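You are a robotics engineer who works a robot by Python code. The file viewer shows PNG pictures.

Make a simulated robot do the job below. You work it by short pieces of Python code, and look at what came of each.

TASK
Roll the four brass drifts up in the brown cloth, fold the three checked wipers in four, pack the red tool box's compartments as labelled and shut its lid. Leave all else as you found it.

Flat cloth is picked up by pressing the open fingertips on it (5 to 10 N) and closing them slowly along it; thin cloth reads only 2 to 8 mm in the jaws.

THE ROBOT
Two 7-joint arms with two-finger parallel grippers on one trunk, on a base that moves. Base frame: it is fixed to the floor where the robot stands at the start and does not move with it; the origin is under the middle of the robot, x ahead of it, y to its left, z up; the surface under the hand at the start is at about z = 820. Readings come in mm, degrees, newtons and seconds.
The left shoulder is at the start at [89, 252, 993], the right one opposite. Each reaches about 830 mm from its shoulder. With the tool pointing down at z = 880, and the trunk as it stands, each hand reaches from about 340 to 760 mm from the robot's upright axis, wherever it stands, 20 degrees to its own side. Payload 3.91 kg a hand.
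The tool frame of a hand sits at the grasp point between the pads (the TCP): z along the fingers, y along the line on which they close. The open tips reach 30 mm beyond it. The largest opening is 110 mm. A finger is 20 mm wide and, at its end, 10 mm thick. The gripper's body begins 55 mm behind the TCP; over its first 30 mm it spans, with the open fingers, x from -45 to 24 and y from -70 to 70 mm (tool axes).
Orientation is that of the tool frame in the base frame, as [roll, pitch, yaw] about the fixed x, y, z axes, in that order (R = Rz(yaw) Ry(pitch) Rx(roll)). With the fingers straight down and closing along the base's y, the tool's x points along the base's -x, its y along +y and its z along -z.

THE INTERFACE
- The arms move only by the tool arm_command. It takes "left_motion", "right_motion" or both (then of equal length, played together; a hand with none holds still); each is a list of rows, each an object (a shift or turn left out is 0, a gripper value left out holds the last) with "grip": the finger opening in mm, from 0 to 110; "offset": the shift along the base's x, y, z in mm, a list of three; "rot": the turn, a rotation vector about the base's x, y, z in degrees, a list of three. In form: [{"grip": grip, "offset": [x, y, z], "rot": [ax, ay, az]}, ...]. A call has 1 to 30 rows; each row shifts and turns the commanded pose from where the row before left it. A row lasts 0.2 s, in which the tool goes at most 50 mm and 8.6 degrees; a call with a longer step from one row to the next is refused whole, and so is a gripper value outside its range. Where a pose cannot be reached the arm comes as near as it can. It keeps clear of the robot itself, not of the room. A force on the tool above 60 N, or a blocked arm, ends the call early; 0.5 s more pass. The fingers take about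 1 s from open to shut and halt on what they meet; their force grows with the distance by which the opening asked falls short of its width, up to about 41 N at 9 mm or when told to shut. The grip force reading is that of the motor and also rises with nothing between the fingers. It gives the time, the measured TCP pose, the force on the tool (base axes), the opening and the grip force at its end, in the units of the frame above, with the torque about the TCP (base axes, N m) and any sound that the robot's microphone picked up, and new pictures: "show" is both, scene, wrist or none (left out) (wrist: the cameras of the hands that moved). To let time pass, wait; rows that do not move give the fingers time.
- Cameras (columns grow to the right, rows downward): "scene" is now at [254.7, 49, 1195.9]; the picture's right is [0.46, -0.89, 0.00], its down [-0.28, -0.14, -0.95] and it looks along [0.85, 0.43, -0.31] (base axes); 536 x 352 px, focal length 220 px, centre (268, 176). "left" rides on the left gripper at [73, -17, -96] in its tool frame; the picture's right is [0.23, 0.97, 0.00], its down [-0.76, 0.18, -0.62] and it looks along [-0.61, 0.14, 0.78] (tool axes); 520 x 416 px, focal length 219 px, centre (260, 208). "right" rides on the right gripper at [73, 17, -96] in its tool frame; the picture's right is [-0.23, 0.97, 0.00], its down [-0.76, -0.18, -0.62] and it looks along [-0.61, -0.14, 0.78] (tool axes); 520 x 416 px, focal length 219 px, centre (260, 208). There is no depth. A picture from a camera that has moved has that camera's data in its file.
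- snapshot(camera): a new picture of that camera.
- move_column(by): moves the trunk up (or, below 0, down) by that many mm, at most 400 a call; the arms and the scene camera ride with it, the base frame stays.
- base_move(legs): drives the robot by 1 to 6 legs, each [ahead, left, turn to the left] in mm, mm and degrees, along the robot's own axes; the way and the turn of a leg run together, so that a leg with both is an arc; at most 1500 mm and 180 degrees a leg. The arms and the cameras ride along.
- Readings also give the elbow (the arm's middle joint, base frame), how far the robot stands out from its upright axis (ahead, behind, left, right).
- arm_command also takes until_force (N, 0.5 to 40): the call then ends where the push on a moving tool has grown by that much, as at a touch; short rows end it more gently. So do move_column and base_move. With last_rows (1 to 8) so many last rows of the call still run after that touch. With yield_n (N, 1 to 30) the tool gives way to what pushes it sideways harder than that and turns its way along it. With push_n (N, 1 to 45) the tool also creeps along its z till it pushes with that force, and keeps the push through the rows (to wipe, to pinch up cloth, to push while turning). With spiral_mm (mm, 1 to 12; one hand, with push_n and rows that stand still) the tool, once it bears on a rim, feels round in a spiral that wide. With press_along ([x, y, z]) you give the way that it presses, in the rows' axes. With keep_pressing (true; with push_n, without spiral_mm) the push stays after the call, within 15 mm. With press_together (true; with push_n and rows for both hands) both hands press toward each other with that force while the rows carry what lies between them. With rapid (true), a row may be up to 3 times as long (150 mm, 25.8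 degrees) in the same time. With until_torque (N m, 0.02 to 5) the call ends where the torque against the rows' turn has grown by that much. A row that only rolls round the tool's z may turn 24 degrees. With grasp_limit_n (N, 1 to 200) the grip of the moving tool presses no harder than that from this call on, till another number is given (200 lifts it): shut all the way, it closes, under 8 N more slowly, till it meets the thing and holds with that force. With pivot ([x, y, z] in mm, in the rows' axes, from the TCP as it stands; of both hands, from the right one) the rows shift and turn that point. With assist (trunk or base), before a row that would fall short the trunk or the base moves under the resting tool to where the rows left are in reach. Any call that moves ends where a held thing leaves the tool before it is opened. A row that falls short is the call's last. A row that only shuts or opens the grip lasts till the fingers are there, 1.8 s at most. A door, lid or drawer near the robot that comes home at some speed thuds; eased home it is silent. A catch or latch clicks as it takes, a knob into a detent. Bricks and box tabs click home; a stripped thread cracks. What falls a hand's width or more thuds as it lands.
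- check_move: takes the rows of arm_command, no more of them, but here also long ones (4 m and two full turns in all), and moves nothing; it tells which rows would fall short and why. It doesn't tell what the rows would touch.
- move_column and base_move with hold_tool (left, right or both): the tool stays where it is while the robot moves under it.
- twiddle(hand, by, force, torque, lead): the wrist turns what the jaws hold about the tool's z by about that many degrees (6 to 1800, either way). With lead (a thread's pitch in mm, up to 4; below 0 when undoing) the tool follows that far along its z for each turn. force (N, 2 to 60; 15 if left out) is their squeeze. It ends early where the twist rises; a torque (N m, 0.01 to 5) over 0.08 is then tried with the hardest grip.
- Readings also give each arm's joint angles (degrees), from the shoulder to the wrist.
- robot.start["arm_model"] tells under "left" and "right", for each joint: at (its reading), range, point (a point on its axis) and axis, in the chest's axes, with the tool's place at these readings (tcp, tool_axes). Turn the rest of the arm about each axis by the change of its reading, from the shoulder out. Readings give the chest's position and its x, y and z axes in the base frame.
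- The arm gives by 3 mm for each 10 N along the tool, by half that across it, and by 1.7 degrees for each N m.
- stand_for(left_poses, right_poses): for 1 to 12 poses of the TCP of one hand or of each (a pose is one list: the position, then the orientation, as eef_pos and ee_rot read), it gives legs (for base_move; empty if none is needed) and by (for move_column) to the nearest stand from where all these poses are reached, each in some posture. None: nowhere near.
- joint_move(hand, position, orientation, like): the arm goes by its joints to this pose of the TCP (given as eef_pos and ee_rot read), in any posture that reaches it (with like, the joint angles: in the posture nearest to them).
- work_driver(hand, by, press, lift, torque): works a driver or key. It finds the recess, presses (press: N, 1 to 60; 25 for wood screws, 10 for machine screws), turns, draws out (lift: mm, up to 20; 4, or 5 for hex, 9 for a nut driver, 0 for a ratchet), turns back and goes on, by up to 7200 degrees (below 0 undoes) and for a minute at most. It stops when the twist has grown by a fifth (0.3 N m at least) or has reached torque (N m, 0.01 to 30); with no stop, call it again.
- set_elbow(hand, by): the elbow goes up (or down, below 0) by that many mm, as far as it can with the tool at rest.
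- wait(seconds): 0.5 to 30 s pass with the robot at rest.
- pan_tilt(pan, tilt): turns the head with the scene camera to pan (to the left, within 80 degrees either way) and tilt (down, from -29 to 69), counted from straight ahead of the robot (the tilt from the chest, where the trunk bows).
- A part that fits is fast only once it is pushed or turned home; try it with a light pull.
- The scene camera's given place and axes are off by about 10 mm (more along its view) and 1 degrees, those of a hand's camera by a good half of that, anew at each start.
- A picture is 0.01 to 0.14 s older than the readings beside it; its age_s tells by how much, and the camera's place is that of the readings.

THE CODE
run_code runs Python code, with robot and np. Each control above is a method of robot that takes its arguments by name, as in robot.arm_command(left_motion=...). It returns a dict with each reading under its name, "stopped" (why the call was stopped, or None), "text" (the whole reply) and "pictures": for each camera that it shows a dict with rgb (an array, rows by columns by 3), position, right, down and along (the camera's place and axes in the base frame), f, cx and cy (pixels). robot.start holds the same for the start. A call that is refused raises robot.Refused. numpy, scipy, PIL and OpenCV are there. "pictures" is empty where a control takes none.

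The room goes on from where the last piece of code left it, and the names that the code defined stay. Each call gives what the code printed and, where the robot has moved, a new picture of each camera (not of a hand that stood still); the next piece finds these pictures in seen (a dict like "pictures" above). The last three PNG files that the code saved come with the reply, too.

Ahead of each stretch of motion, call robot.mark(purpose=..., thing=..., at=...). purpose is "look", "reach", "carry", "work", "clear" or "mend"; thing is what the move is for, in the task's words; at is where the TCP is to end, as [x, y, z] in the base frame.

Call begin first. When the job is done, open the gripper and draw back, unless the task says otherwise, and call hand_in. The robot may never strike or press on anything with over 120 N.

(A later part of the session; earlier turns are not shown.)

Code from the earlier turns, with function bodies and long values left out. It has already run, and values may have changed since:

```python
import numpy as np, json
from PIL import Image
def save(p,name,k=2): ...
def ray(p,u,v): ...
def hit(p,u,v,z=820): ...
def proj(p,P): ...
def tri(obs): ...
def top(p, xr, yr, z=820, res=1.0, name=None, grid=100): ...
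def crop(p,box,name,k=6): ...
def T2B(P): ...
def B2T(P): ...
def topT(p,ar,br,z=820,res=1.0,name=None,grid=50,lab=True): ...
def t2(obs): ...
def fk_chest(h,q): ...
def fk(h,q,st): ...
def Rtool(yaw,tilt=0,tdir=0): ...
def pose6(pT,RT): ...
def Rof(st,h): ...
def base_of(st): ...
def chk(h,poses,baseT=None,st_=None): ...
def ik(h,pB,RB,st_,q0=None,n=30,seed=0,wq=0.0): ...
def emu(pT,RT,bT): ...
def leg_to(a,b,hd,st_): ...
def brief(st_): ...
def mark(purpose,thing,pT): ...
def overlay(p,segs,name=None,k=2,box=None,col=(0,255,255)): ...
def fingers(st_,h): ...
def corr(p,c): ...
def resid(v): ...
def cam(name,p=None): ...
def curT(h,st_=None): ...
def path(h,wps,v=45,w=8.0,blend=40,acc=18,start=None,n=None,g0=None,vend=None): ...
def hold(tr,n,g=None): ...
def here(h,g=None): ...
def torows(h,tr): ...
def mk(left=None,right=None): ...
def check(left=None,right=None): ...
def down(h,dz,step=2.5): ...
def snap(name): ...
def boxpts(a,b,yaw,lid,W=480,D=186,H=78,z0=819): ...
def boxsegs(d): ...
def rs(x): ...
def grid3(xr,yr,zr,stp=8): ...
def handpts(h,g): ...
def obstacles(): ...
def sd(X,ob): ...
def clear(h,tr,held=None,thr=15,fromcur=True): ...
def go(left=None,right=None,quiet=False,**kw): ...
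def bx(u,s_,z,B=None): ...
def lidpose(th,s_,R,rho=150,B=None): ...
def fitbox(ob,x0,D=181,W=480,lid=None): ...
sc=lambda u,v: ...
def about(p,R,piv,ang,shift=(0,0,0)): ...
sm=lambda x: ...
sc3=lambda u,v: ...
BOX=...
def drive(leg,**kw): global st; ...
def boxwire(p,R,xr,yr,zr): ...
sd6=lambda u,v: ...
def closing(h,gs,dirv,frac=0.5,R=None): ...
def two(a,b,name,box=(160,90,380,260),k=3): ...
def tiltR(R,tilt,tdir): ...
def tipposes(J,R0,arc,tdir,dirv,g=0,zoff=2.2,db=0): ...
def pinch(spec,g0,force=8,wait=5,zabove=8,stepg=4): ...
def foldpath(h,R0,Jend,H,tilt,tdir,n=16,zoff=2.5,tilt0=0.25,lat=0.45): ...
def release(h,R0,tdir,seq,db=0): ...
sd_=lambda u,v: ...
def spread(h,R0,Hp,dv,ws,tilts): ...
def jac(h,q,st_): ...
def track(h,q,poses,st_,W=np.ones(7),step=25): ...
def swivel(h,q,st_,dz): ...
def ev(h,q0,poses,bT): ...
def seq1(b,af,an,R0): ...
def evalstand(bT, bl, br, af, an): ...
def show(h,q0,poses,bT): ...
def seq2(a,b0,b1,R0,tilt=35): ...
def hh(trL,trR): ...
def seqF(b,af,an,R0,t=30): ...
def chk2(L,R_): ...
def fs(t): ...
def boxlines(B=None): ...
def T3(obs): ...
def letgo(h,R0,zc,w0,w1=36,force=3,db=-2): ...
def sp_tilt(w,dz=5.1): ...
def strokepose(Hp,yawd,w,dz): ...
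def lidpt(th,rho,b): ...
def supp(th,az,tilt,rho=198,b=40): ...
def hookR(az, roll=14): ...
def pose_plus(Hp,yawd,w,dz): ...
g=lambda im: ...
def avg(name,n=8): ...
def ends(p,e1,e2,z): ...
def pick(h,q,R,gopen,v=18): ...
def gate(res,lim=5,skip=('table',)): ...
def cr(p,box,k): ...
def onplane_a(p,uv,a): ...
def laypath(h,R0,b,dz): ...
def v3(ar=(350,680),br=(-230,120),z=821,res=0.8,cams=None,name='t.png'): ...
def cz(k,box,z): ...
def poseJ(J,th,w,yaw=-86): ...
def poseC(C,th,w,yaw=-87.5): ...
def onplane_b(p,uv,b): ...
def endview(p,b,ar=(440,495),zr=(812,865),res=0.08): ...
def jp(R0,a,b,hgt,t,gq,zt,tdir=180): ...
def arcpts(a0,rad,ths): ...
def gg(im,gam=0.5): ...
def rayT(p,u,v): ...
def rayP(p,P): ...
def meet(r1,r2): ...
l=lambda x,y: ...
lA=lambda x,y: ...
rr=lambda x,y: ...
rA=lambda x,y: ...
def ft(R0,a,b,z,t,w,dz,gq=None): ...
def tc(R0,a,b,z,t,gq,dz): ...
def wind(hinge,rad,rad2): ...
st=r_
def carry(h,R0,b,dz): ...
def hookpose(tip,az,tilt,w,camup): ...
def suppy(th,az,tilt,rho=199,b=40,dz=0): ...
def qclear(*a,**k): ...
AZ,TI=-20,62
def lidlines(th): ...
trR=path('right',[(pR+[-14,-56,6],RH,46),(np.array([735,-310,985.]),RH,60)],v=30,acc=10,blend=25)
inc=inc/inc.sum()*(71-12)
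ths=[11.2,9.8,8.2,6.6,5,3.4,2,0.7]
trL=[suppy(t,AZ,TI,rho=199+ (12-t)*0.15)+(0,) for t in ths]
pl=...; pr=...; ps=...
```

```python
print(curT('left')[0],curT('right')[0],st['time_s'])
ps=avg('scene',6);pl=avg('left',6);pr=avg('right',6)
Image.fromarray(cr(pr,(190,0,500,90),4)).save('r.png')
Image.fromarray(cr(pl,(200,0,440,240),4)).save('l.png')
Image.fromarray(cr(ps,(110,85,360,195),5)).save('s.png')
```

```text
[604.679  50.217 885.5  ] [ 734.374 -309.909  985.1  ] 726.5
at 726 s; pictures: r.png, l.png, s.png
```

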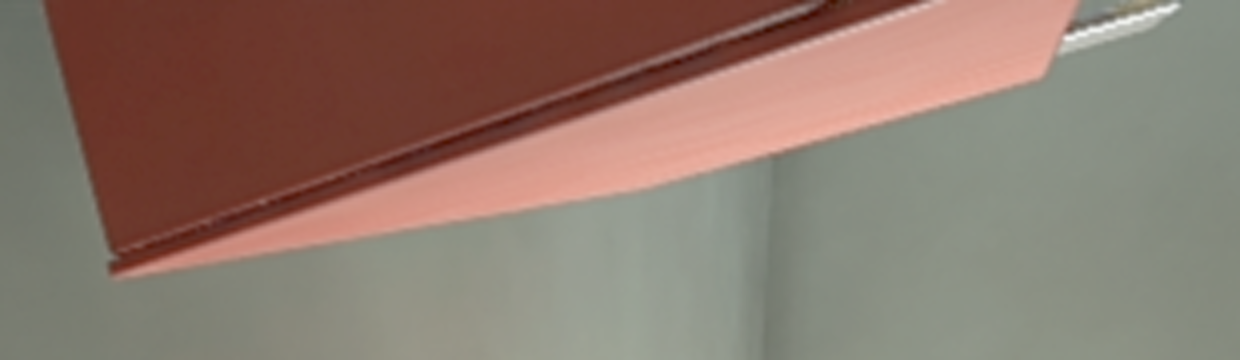

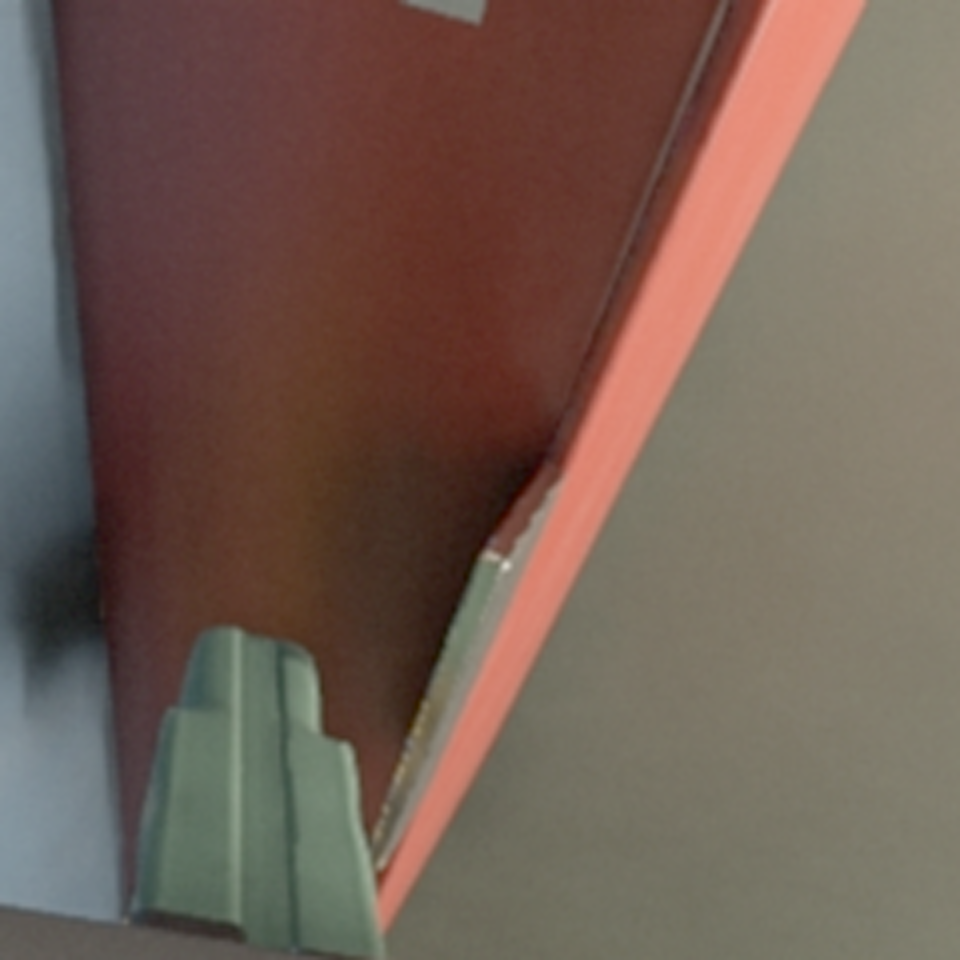

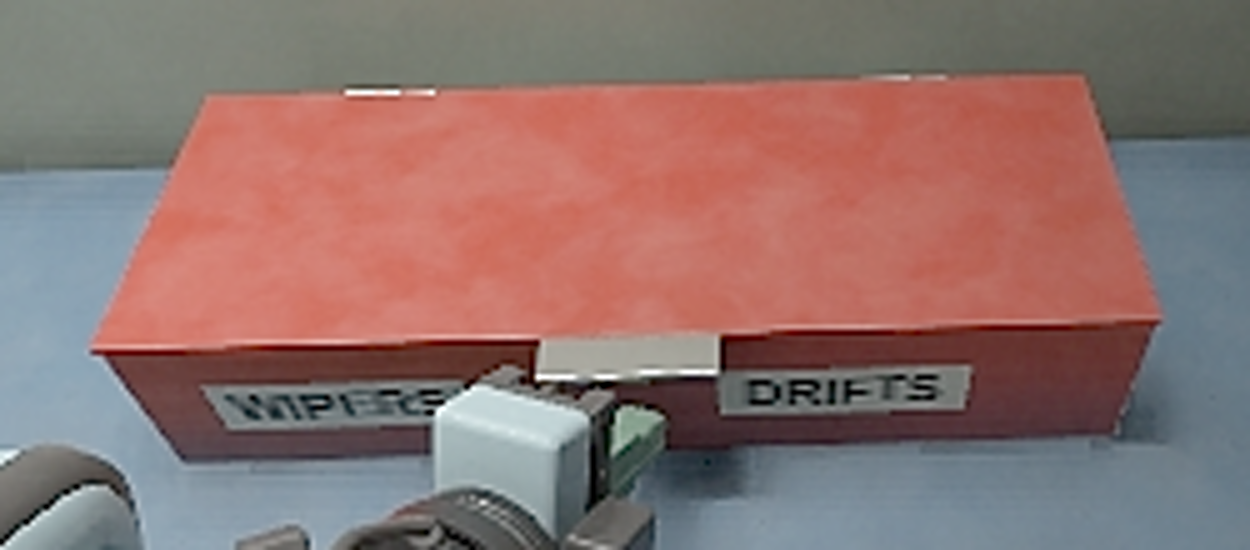

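```python
BOX['lid']=0
pL,RL=curT('left');pR,RR=curT('right')
RLe=Rtool(AZ+90,50,AZ)
trL=path('left',[(pL+[-48,14,4],RL,0),(np.array([530,170,990.]),RLe,70)],v=35,acc=10,blend=30)
trR=path('right',[(np.array([660,-340,1010.]),RR,70)],v=20,acc=8,n=len(trL))
print(len(trL),len(trR))
clear('left',trL,thr=30);clear('right',trR,thr=60)
for t in trL: print(t[0].round(0),round(t[2]))
ok=check(left=trL,right=trR)
```

```text
9 9
left clearance: {'fing-front': (25.0, 1), 'fing-lid': (24.1, 1), 'fing-tab': (8.9, 1)}
right clearance: {}
[598.  52. 886.] 0
[582.  57. 887.] 0
[561.  67. 893.] 0
[550.  89. 913.] 16
[544. 114. 936.] 33
[538. 138. 960.] 49
[534. 156. 977.] 61
[531. 166. 987.] 68
[530. 170. 990.] 70
rows 9 left hand would fall short: row 5, 6, 7, 8, 9 (row 5: joint 4 at its end (1 is at the shoulder); short by 28.0 mm and 2.0 degrees; the last pose is in reach with the trunk moved by 100.0 mm; with assist the robot looks for a place from which the rows are in reach)
at 726 s; pictures: scene
```

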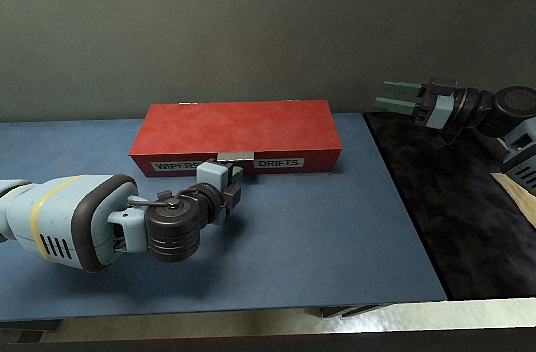

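```python
for end,az,ti in [((560,120,990),-20,30),((550,60,990),-20,30),((560,150,1000),-20,20),((540,100,980),-25,20),((560,200,1000),-30,25)]:
    RLe=Rtool(az+90,ti,az)
    tr=path('left',[(pL+[-45,4,4],RL,0),(np.array(end,float),RLe,70)],v=35,acc=10,blend=25)
    print(end,az,ti);clear('left',tr,thr=30);check(left=tr)
```

```text
(560, 120, 990) -20 30
left clearance: {'fing-front': (24.9, 1), 'fing-lid': (24.0, 1), 'fing-tab': (8.7, 1)}
rows 9 every row is in reach
(550, 60, 990) -20 30
left clearance: {'fing-front': (24.9, 1), 'fing-lid': (24.0, 1), 'fing-tab': (8.7, 1)}
rows 9 every row is in reach
(560, 150, 1000) -20 20
left clearance: {'fing-front': (25.2, 1), 'fing-lid': (24.2, 1), 'fing-tab': (9.0, 1)}
rows 10 every row is in reach
(540, 100, 980) -25 20
left clearance: {'fing-front': (25.3, 1), 'fing-lid': (24.3, 1), 'fing-tab': (9.1, 1)}
rows 10 every row is in reach
(560, 200, 1000) -30 25
left clearance: {'fing-front': (25.2, 1), 'fing-lid': (24.2, 1), 'fing-tab': (9.0, 1)}
rows 10 every row is in reach
at 726 s; pictures: scene
```

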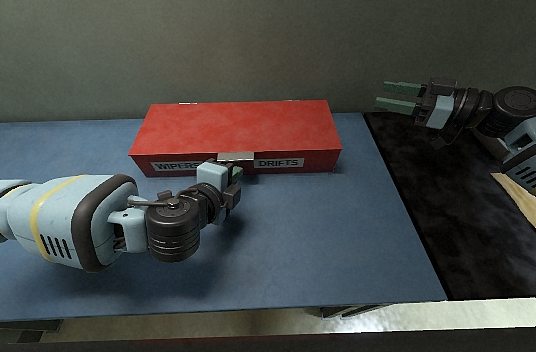

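```python
RLe=Rtool(-30+90,25,-30)
trL=path('left',[(pL+[-45,4,4],RL,0),(np.array([560,200,1000.]),RLe,70)],v=35,acc=10,blend=25)
trR=path('right',[(np.array([660,-340,1010.]),RR,70)],v=20,acc=8,n=len(trL))
print(len(trL),len(trR))
if check(left=trL,right=trR):
    mark('clear','red tool box lid',trL[-1][0])
    r=go(left=trL,right=trR)
    ps=avg('scene',4)
    Image.fromarray(cr(ps,(0,0,536,352),2)).save('s.png')
    Image.fromarray(cr(robot.start['pictures']['scene'],(0,0,536,352),2)).save('start.png')
```

```text
10 10
rows 10 every row is in reach
t=729.0 stopped=None
left: T=[559.6   200.629 999.8  ] x=[0.5, 0.87, -0.0] z=[0.36, -0.21, -0.91] F=[0.081 0.503 0.9  ] M=[-0.06, 0.04, -0.02] w=71.0 gf=0.1 q=[132.2, 63.1, -94.9, 131.7, 83.8, -72.3, -48.9] elb=[ 350.759  515.828 1159.   ]
right: T=[ 660.305 -340.4   1009.6  ] x=[-0.07, -0.12, -0.99] z=[0.53, 0.84, -0.14] F=[-1.382  1.157 -3.   ] M=[0.36, -0.07, -0.24] w=71.0 gf=0.1 q=[58.6, 70.2, -31.0, 100.9, 146.0, -39.3, -73.9] elb=[ 262.564 -579.554 1022.   ]
baseT=[109.181 -17.227] hd=0.0 chestz=1128.7
left joints allow a turn about the tool's z of: [120.0, -220.0]
right joints allow a turn about the tool's z of: [260.0, -120.0]
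stops so far: 2, the hardest at 76 N
at 729 s; pictures: scene, right, left, s.png, start.png
```

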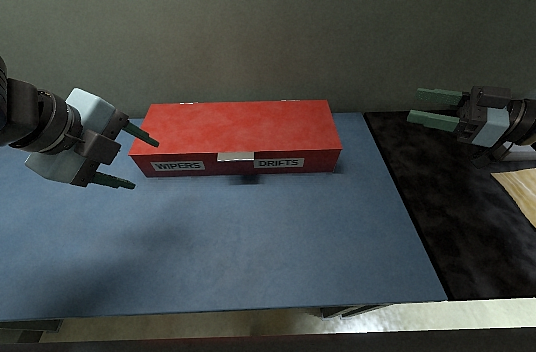

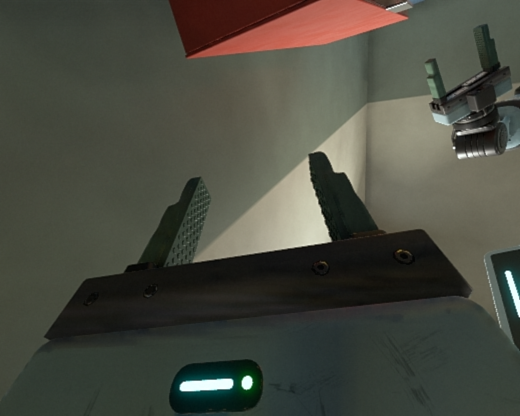

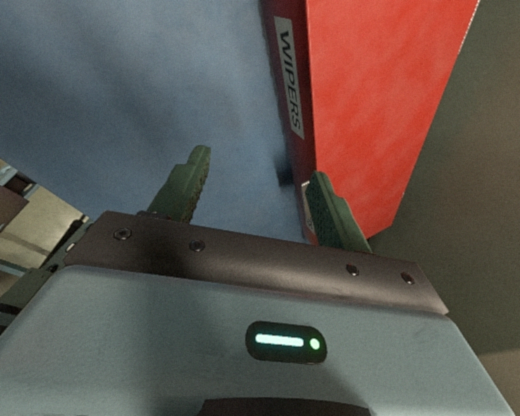

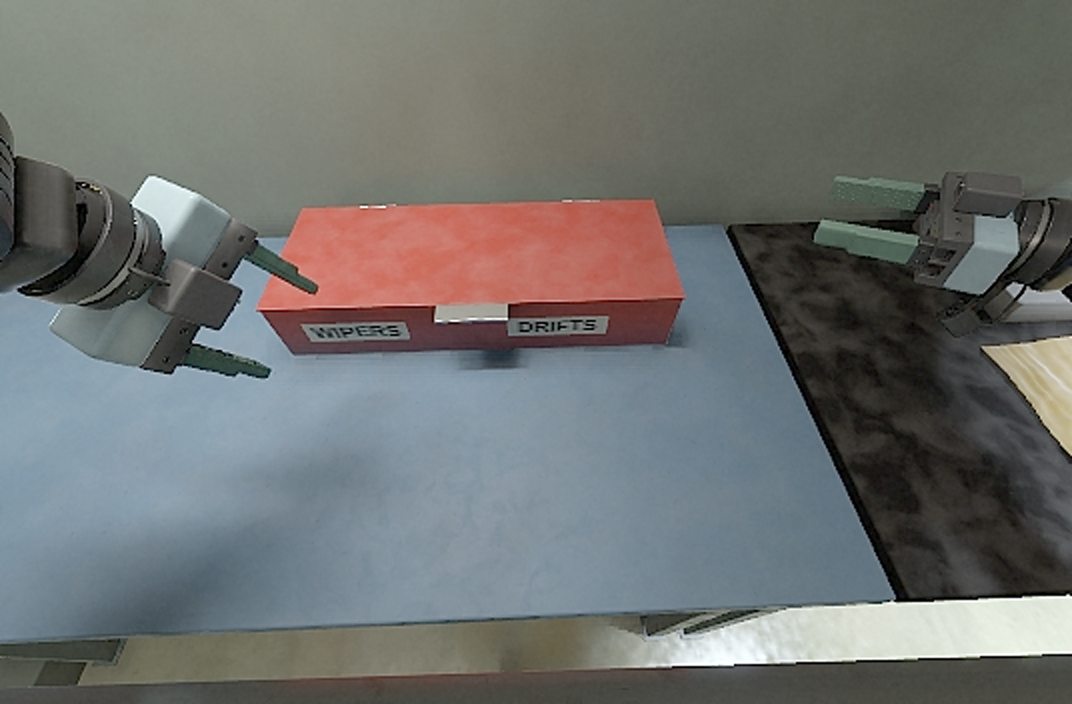

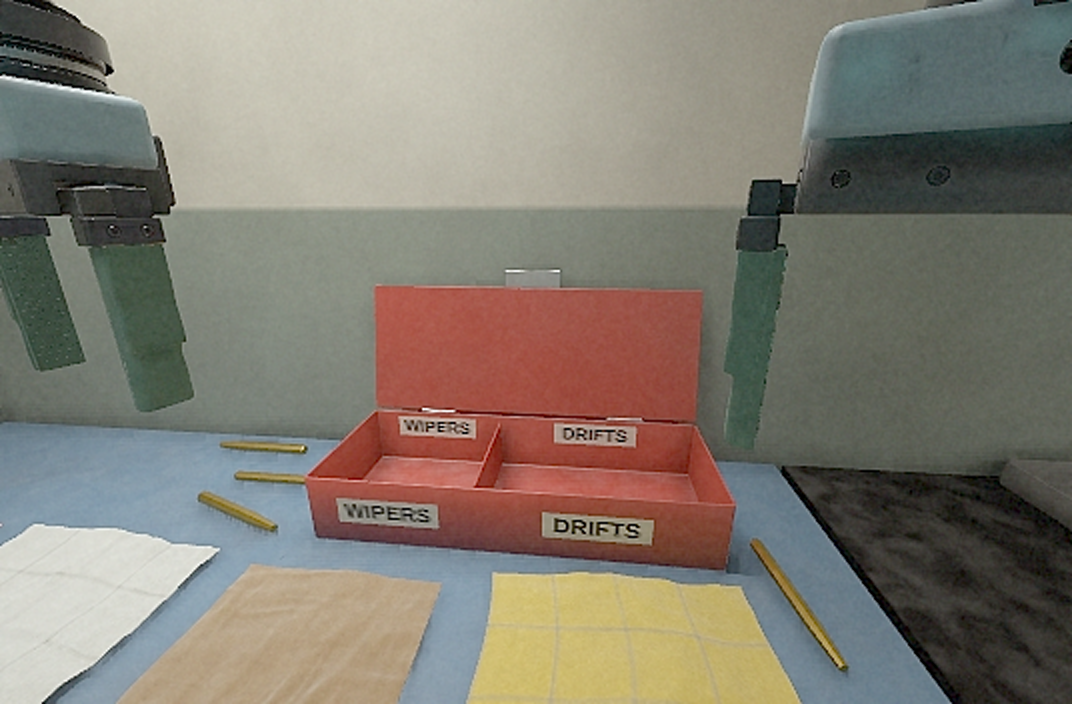

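Request:
hand_in()

```text
Handed in.
```

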